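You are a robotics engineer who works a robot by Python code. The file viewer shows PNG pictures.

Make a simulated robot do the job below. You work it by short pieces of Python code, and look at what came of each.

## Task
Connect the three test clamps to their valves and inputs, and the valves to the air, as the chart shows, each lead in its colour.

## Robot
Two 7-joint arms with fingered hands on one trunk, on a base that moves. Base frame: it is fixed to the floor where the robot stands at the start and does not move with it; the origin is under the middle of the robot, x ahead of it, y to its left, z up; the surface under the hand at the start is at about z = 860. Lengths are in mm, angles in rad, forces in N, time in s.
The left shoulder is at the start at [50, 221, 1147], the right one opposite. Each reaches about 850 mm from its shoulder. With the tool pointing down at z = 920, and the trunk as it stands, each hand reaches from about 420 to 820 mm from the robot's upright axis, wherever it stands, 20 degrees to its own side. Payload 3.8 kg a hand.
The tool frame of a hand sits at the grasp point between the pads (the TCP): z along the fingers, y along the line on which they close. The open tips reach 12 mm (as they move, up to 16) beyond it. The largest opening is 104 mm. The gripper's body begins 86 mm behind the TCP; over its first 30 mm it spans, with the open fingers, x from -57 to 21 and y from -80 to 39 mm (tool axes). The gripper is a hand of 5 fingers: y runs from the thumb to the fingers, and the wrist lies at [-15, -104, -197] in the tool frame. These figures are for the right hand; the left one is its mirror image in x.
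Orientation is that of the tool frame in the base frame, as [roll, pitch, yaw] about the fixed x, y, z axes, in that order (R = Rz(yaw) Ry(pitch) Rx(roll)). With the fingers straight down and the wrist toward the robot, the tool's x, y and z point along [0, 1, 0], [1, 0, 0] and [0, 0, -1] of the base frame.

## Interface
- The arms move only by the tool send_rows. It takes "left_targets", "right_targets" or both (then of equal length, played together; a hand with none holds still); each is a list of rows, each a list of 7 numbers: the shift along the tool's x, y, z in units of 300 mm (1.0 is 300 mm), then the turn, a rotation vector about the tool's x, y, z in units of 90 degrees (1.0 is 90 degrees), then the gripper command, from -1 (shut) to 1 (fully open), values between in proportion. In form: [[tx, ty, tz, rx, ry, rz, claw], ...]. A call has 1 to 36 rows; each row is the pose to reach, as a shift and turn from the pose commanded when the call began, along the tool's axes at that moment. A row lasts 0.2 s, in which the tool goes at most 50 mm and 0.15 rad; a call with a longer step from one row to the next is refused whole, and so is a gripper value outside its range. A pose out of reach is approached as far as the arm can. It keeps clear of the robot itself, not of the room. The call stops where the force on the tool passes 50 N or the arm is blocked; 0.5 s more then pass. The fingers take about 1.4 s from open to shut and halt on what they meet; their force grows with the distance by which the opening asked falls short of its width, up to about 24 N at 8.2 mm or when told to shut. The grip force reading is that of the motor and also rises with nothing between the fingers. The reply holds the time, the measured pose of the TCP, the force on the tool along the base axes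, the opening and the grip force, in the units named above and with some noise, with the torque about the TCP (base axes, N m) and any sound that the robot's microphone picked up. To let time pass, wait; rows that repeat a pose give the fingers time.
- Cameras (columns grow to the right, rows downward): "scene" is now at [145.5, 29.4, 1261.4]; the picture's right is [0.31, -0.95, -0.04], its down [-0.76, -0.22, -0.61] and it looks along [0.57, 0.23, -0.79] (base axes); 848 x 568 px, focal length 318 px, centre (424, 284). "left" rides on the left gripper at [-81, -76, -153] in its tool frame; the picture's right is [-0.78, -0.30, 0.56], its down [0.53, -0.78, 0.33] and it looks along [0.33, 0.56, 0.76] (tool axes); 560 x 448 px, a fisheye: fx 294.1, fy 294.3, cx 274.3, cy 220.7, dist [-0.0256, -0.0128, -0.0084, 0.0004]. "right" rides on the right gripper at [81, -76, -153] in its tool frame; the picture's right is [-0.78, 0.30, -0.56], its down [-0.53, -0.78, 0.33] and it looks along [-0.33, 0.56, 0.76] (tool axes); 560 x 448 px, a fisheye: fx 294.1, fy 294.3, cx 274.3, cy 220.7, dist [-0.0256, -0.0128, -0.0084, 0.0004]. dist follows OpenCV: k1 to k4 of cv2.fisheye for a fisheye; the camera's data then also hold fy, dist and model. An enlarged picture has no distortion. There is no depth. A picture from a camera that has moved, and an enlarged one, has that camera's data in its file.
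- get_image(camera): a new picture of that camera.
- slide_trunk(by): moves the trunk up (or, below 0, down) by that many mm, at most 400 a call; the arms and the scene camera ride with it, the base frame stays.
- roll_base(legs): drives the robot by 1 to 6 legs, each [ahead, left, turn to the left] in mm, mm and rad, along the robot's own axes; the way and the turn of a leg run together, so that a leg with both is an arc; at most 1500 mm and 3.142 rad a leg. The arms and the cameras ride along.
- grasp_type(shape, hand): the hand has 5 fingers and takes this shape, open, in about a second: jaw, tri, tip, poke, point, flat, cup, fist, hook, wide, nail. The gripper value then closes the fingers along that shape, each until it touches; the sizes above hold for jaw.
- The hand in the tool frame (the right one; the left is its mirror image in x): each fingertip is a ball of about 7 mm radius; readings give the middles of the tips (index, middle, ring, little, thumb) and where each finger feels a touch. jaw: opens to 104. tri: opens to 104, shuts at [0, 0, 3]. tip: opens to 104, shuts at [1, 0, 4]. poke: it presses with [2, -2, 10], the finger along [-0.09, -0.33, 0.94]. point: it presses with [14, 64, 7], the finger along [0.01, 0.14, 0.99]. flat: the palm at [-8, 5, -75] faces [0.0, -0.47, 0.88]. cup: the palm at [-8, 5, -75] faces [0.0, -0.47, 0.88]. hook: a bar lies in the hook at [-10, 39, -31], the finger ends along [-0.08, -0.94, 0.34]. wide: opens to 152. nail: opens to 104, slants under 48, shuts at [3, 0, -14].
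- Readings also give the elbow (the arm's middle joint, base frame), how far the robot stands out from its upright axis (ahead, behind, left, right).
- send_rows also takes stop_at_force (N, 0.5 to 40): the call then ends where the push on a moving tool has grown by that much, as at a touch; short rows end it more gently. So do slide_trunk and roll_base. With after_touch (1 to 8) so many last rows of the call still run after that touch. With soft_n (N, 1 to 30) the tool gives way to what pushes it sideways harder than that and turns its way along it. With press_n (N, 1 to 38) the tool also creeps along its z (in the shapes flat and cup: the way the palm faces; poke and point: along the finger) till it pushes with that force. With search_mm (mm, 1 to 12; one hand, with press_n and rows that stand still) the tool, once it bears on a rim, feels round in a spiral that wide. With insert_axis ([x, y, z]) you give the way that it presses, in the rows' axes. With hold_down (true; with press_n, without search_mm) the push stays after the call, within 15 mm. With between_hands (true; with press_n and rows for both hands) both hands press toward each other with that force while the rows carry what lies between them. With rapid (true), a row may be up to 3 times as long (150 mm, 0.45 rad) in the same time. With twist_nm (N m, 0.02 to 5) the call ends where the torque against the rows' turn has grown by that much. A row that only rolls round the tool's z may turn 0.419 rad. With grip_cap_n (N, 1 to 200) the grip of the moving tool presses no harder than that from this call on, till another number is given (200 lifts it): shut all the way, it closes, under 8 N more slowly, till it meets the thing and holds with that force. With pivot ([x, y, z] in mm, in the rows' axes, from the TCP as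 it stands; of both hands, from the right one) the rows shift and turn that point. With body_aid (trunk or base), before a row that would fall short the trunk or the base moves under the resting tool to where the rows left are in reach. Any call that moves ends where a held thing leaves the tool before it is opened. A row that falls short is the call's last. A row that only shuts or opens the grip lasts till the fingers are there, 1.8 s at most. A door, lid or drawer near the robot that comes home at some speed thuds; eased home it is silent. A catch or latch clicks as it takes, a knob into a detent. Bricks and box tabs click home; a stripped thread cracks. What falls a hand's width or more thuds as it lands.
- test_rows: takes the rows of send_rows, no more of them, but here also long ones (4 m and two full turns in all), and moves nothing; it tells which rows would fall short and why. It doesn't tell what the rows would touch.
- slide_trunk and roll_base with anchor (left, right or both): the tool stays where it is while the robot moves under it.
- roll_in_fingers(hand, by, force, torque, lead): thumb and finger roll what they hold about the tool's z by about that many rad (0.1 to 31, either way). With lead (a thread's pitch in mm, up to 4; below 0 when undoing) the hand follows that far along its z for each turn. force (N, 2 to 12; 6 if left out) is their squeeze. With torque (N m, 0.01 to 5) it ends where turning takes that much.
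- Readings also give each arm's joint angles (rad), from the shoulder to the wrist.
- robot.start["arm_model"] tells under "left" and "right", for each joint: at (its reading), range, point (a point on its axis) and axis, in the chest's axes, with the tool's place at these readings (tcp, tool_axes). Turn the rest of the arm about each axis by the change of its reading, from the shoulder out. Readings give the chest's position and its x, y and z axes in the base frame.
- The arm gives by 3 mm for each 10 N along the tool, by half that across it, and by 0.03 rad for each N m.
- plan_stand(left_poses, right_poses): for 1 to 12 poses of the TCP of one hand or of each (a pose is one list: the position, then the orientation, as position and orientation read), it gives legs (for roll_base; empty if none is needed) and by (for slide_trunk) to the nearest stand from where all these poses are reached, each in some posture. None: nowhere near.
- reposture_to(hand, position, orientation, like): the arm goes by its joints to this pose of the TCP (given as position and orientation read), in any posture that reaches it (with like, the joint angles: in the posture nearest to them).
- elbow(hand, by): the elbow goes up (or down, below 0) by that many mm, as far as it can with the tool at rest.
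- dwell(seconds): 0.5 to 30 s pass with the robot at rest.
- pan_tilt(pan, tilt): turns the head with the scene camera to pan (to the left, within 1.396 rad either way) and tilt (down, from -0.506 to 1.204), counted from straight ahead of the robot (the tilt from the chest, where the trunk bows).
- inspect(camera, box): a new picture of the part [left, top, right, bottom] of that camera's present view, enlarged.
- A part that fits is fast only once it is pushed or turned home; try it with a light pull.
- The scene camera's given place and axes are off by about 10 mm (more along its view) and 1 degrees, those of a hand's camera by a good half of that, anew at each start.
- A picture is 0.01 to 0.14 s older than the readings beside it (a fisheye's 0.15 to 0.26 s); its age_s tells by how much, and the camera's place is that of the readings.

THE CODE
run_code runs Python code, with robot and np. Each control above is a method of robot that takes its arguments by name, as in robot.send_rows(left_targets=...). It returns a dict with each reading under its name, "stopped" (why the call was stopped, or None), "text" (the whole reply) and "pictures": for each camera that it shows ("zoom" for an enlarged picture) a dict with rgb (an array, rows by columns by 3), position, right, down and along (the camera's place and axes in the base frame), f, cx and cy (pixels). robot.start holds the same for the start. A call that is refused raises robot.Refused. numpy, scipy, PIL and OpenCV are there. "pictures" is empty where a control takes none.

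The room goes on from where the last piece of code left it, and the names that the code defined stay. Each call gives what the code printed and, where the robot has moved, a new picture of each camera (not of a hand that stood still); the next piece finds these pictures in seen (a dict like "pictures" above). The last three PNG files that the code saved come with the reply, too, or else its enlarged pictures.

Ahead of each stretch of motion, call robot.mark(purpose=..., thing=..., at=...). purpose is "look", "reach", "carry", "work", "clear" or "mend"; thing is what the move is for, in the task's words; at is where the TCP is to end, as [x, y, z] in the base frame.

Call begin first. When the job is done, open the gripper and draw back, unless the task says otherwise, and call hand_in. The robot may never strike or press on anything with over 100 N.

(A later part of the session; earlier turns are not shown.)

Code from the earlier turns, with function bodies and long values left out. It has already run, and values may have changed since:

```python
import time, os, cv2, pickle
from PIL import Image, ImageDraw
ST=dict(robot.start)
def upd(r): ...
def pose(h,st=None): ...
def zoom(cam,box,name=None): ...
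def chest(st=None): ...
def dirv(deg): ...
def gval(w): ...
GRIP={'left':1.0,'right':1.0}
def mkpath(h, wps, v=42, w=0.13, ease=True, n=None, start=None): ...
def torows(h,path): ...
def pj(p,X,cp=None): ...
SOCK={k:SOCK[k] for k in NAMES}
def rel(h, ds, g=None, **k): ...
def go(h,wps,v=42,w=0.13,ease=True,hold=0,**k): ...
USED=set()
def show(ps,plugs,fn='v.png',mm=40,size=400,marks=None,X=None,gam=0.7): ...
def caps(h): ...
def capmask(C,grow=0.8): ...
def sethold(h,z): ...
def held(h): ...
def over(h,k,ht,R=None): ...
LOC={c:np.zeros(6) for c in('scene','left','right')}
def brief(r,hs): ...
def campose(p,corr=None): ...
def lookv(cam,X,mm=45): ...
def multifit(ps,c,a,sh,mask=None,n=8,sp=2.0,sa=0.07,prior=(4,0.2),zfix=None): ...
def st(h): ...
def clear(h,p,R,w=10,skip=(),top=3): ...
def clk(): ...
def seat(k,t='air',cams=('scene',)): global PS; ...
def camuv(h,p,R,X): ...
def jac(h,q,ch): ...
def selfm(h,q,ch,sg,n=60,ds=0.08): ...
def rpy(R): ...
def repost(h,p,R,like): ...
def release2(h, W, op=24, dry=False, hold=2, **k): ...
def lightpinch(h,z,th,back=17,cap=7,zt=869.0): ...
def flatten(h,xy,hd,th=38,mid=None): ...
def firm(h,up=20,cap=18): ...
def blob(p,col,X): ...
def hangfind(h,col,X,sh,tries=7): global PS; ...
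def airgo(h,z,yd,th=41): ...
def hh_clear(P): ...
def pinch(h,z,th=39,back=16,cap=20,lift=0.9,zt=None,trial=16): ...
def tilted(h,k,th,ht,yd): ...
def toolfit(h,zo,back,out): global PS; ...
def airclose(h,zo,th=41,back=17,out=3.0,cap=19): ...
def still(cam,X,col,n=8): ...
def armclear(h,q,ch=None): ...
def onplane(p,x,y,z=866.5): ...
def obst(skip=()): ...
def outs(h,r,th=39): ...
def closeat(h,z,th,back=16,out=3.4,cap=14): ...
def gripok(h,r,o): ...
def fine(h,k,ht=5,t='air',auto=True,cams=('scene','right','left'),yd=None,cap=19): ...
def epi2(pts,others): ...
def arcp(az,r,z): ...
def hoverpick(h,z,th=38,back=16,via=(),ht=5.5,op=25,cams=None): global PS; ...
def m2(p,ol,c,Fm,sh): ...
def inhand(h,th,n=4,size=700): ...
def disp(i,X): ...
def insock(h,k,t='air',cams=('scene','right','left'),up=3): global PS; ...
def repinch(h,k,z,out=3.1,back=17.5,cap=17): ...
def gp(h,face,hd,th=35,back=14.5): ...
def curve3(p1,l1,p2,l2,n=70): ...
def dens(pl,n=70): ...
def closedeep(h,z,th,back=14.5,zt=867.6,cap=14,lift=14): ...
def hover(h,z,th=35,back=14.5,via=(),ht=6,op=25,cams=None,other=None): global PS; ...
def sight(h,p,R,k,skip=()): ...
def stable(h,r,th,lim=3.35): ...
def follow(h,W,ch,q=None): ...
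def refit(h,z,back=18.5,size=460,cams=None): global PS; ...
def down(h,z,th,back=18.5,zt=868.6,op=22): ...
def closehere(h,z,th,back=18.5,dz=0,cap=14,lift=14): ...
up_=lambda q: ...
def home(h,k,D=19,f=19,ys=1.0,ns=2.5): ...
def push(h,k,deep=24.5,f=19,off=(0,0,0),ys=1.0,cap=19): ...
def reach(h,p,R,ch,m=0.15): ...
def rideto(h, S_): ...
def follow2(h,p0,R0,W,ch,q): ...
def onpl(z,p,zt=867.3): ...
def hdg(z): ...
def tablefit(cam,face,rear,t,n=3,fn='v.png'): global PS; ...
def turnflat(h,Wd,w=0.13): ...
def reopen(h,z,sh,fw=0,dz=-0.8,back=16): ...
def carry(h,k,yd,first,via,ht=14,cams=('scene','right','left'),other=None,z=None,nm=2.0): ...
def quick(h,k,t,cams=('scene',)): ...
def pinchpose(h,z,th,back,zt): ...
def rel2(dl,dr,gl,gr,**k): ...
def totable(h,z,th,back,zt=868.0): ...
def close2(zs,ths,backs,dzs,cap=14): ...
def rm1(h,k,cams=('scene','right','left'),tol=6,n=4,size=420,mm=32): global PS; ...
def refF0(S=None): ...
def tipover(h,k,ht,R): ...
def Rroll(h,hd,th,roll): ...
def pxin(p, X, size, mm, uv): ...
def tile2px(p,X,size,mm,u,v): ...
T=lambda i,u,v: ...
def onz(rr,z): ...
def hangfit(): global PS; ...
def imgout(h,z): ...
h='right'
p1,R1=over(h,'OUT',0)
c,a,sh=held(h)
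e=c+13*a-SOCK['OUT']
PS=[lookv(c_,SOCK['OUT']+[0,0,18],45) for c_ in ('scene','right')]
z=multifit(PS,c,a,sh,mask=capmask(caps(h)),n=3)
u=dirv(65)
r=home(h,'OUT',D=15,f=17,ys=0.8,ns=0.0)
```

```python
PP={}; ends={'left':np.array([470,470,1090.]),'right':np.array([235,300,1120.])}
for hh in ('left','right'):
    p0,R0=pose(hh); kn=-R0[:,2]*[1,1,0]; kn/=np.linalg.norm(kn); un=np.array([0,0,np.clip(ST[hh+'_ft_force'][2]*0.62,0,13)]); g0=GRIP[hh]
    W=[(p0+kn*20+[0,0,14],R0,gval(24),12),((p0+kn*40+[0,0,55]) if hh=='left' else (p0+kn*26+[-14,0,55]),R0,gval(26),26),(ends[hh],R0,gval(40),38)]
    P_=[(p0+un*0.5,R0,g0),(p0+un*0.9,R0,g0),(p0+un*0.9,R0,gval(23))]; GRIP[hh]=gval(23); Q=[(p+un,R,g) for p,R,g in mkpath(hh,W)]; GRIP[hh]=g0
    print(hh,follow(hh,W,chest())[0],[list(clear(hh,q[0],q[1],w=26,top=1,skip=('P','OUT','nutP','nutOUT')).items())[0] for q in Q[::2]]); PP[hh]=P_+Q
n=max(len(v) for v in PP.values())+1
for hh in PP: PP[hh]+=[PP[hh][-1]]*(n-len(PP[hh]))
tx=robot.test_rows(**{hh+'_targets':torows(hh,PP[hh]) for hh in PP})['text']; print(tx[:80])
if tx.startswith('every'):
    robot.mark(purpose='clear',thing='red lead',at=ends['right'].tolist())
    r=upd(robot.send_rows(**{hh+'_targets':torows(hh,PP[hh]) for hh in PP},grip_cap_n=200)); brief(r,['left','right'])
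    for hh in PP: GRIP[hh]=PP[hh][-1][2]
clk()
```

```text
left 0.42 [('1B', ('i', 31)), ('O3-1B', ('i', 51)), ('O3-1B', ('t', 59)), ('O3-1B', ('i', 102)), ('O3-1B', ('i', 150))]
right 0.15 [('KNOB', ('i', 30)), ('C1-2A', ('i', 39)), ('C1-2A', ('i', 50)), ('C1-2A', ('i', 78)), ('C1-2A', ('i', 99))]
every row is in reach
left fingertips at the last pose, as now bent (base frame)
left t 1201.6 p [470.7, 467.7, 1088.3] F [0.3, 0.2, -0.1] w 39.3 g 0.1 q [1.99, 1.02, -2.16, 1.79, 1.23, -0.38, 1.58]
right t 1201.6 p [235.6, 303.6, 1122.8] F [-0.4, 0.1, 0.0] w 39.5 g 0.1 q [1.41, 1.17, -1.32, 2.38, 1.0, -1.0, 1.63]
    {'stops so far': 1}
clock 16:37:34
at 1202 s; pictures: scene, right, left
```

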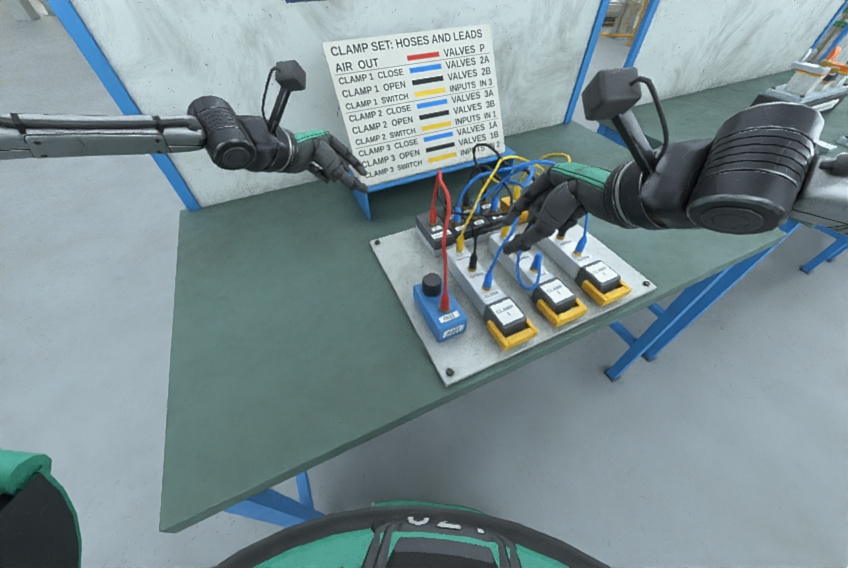

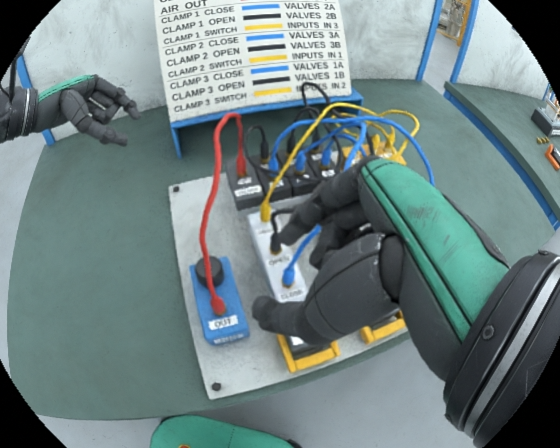

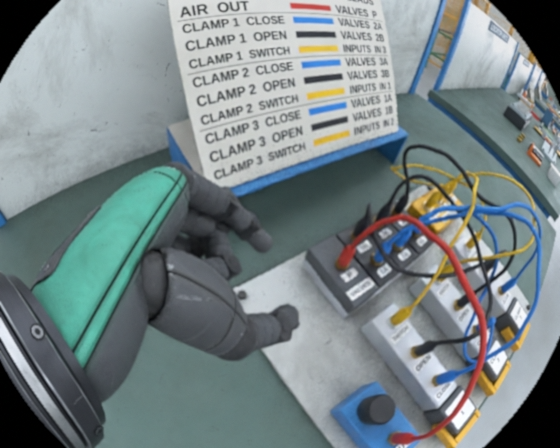

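```python
def ovl(p,fn=None,sc=1.0):
    im=(255*(np.asarray(p['rgb'])/255.)**0.75).astype(np.uint8).copy(); im=cv2.resize(im,None,fx=sc,fy=sc,interpolation=cv2.INTER_CUBIC)
    for k in SOCK:
        o,Rc=campose(p)
        if (SOCK[k]-o)@Rc[:,2]<30: continue
        u=pj(p,SOCK[k]+[0,0,37])*sc
        if 0<u[0]<im.shape[1] and 0<u[1]<im.shape[0]: cv2.drawMarker(im,(int(u[0]),int(u[1])),(0,255,0),cv2.MARKER_CROSS,9,1); cv2.putText(im,k,(int(u[0])+5,int(u[1])-4),0,.45,(0,255,0),1)
    return im
a=zoom('scene',[405,185,555,325]); b=zoom('right',[215,105,365,255]); c=zoom('right',[300,95,420,215]); d=zoom('left',[320,175,480,335]); e=zoom('left',[400,235,550,385])
Image.fromarray(ovl(a,sc=1.3)).save('a.png'); Image.fromarray(np.hstack([ovl(b,sc=1.3),ovl(c,sc=1.3)])).save('b.png'); Image.fromarray(np.hstack([ovl(d,sc=1.3),ovl(e,sc=1.3)])).save('c.png'); clk()
```

```text
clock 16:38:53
at 1202 s; pictures: a.png, b.png, c.png
```

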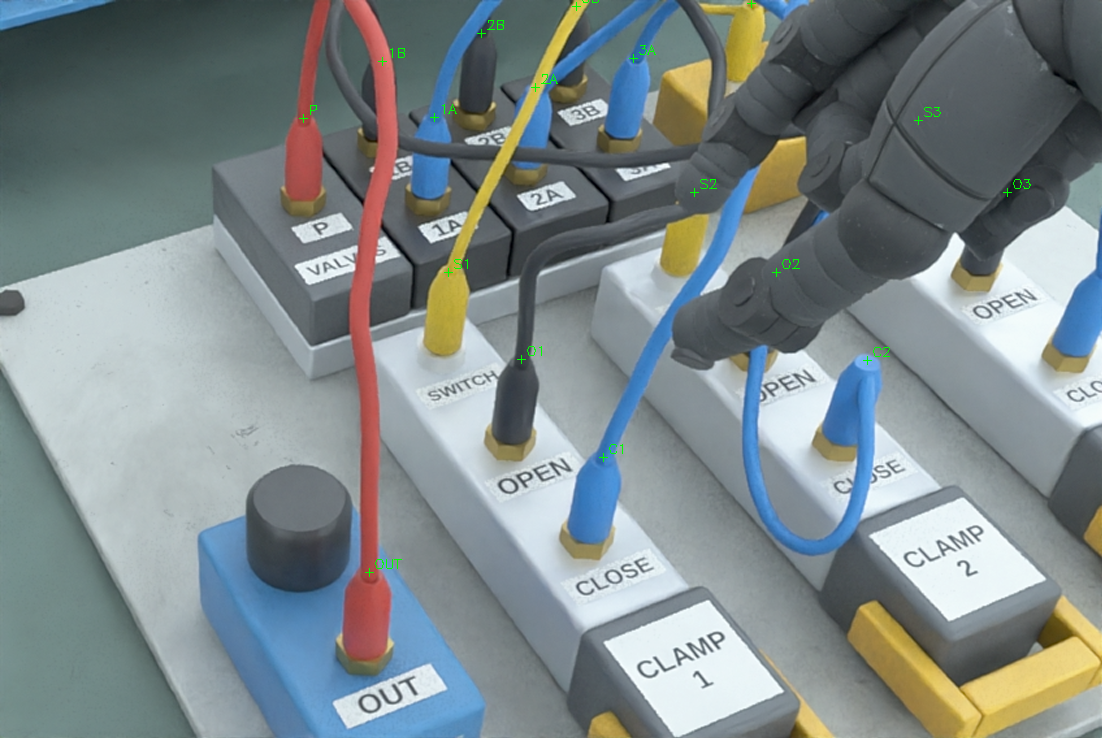

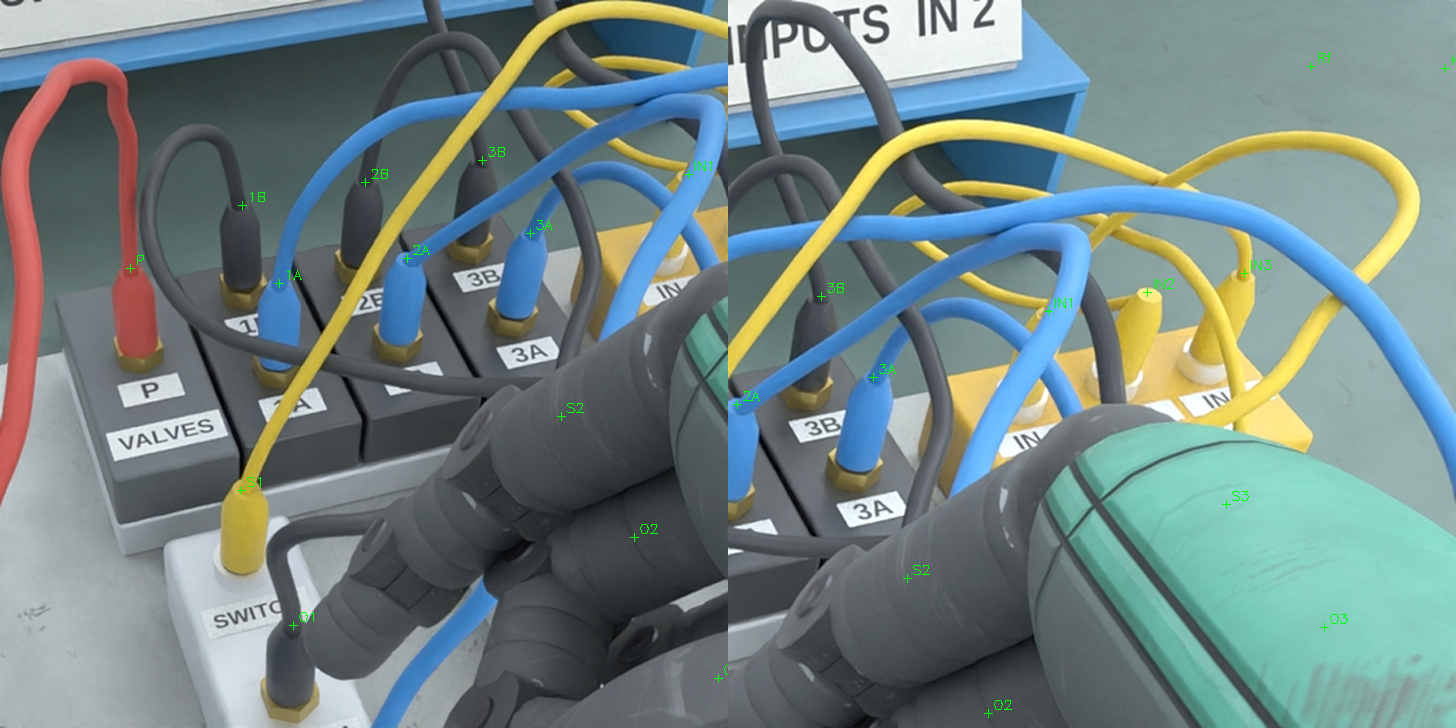

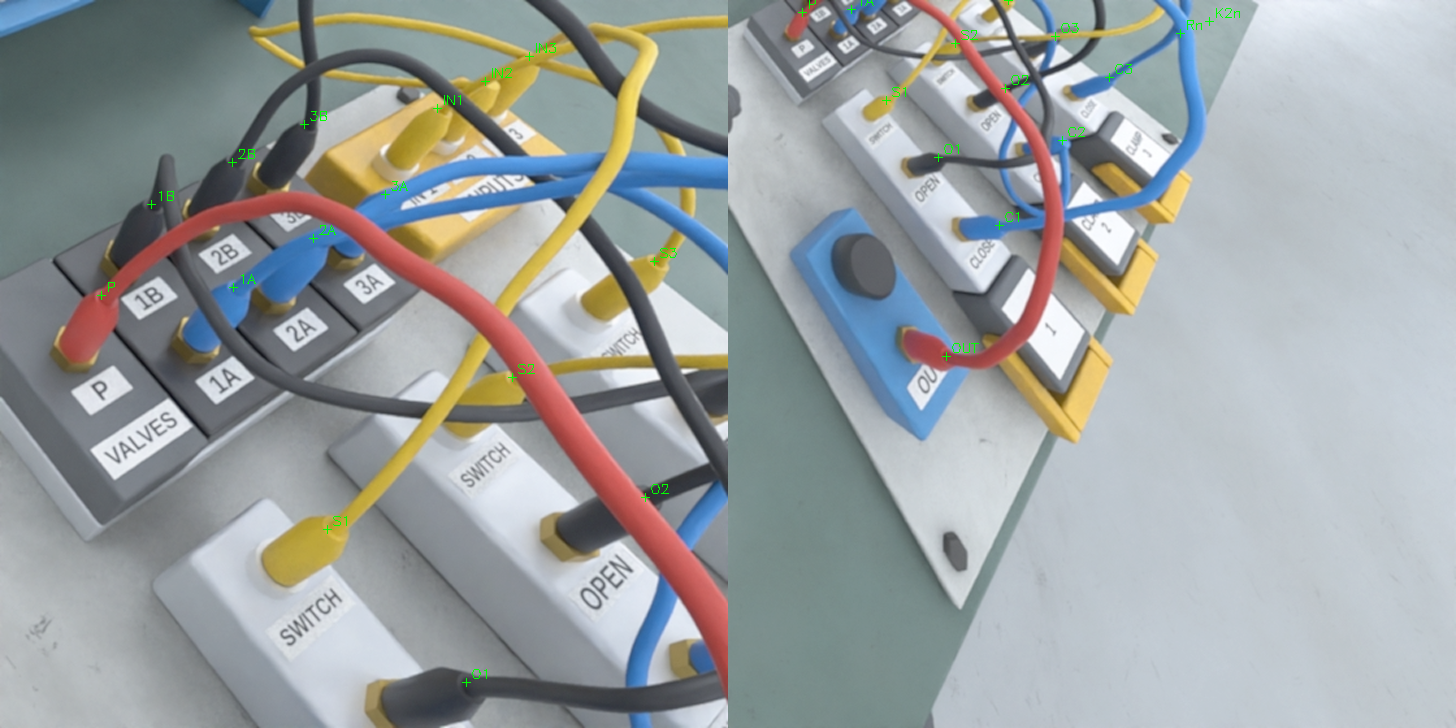

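```python
LOC['left']=np.zeros(6); LOC['right']=np.zeros(6)
z=insock('left','S1','el',cams=('scene','right','left'),up=0.5); clk()
```

```text
scores [(188, 0.0), (186, 0.0), (177, 0.3), (173, 0.3)]
face-sock [-1.11  0.15  2.87] axis [-0.01  0.03 -1.  ] [(128, 0.16), (118, 0.07), (124, 0.09)]
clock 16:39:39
at 1202 s; pictures: v.png
```

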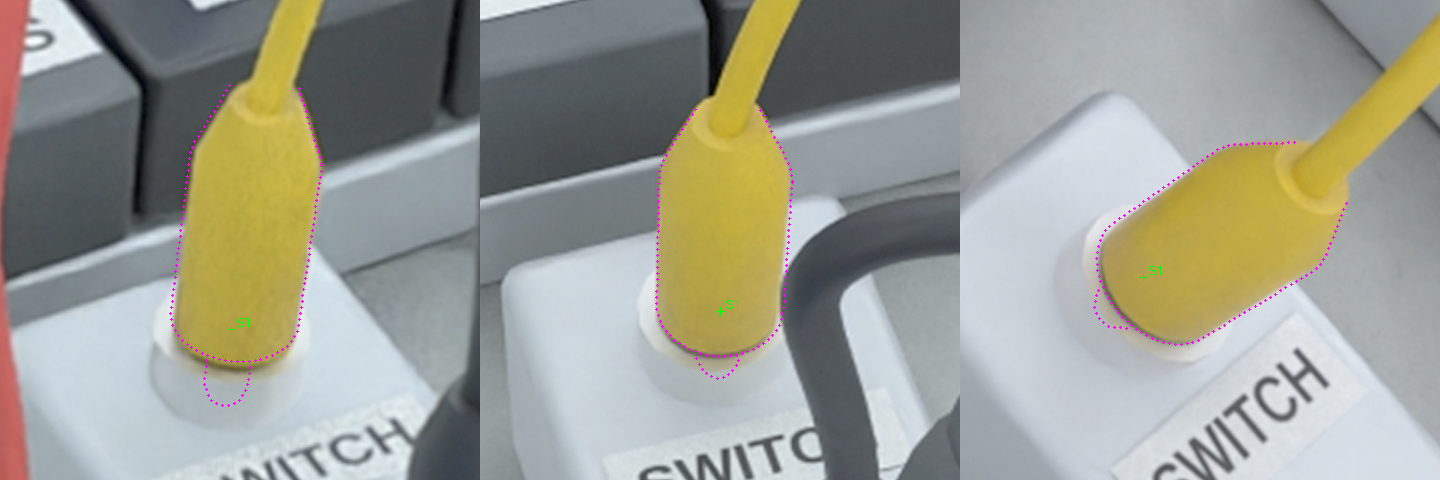

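```python
ims=[]
for cam,k in (('scene','S1'),('scene','S2'),('left','S1'),('left','S3'),('left','IN1'),('right','IN3')):
    q=lookv(cam,SOCK[k]+[0,0,8],40); show([q],[],X=SOCK[k]+[0,0,4],size=420,mm=18,fn='t.png'); im=np.array(Image.open('t.png')).copy(); cv2.putText(im,cam+' '+k,(8,22),0,.7,(0,255,0),2); ims.append(im)
Image.fromarray(np.vstack([np.hstack(ims[:3]),np.hstack(ims[3:])])).save('v.png'); clk()
```

```text
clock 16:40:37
at 1202 s; pictures: t.png, v.png
```

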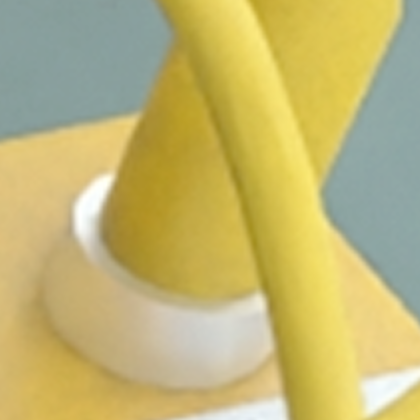

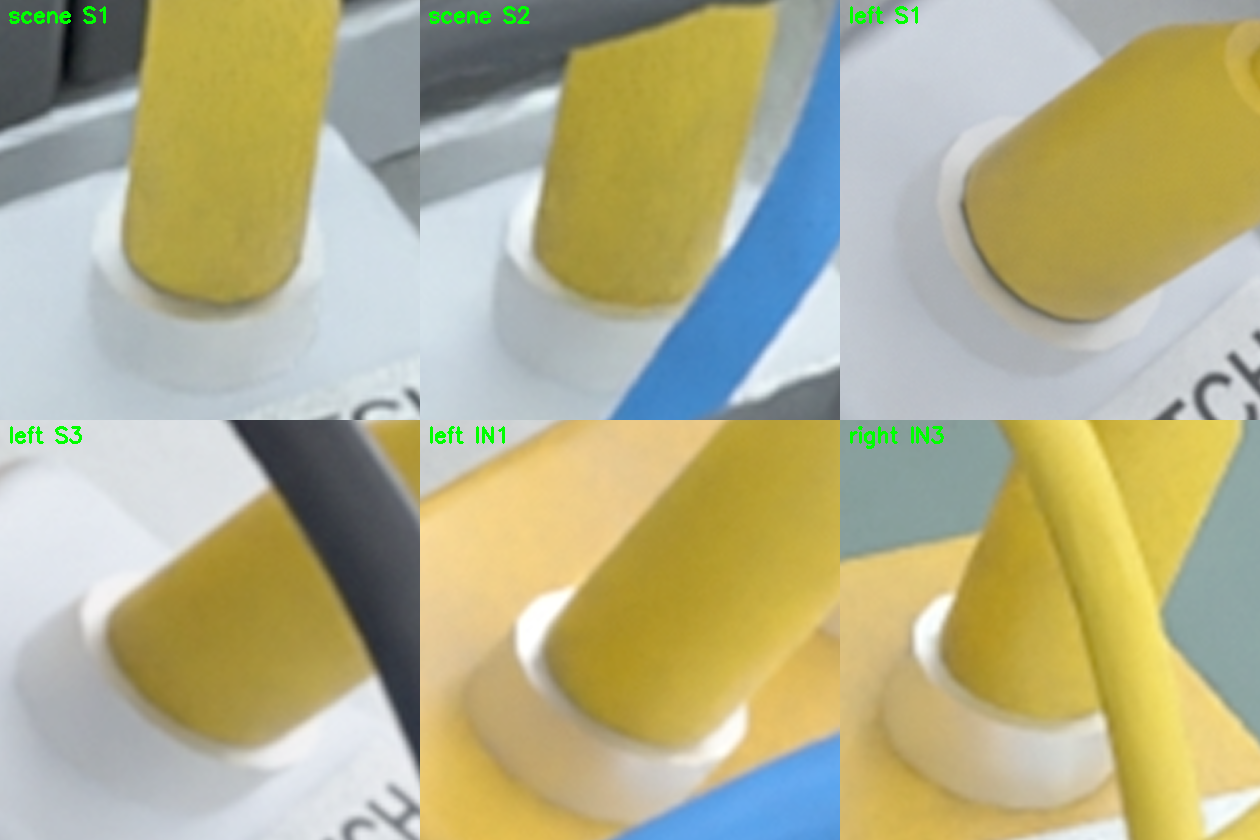

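Request:
hand_in()

```text
Handed in.
```

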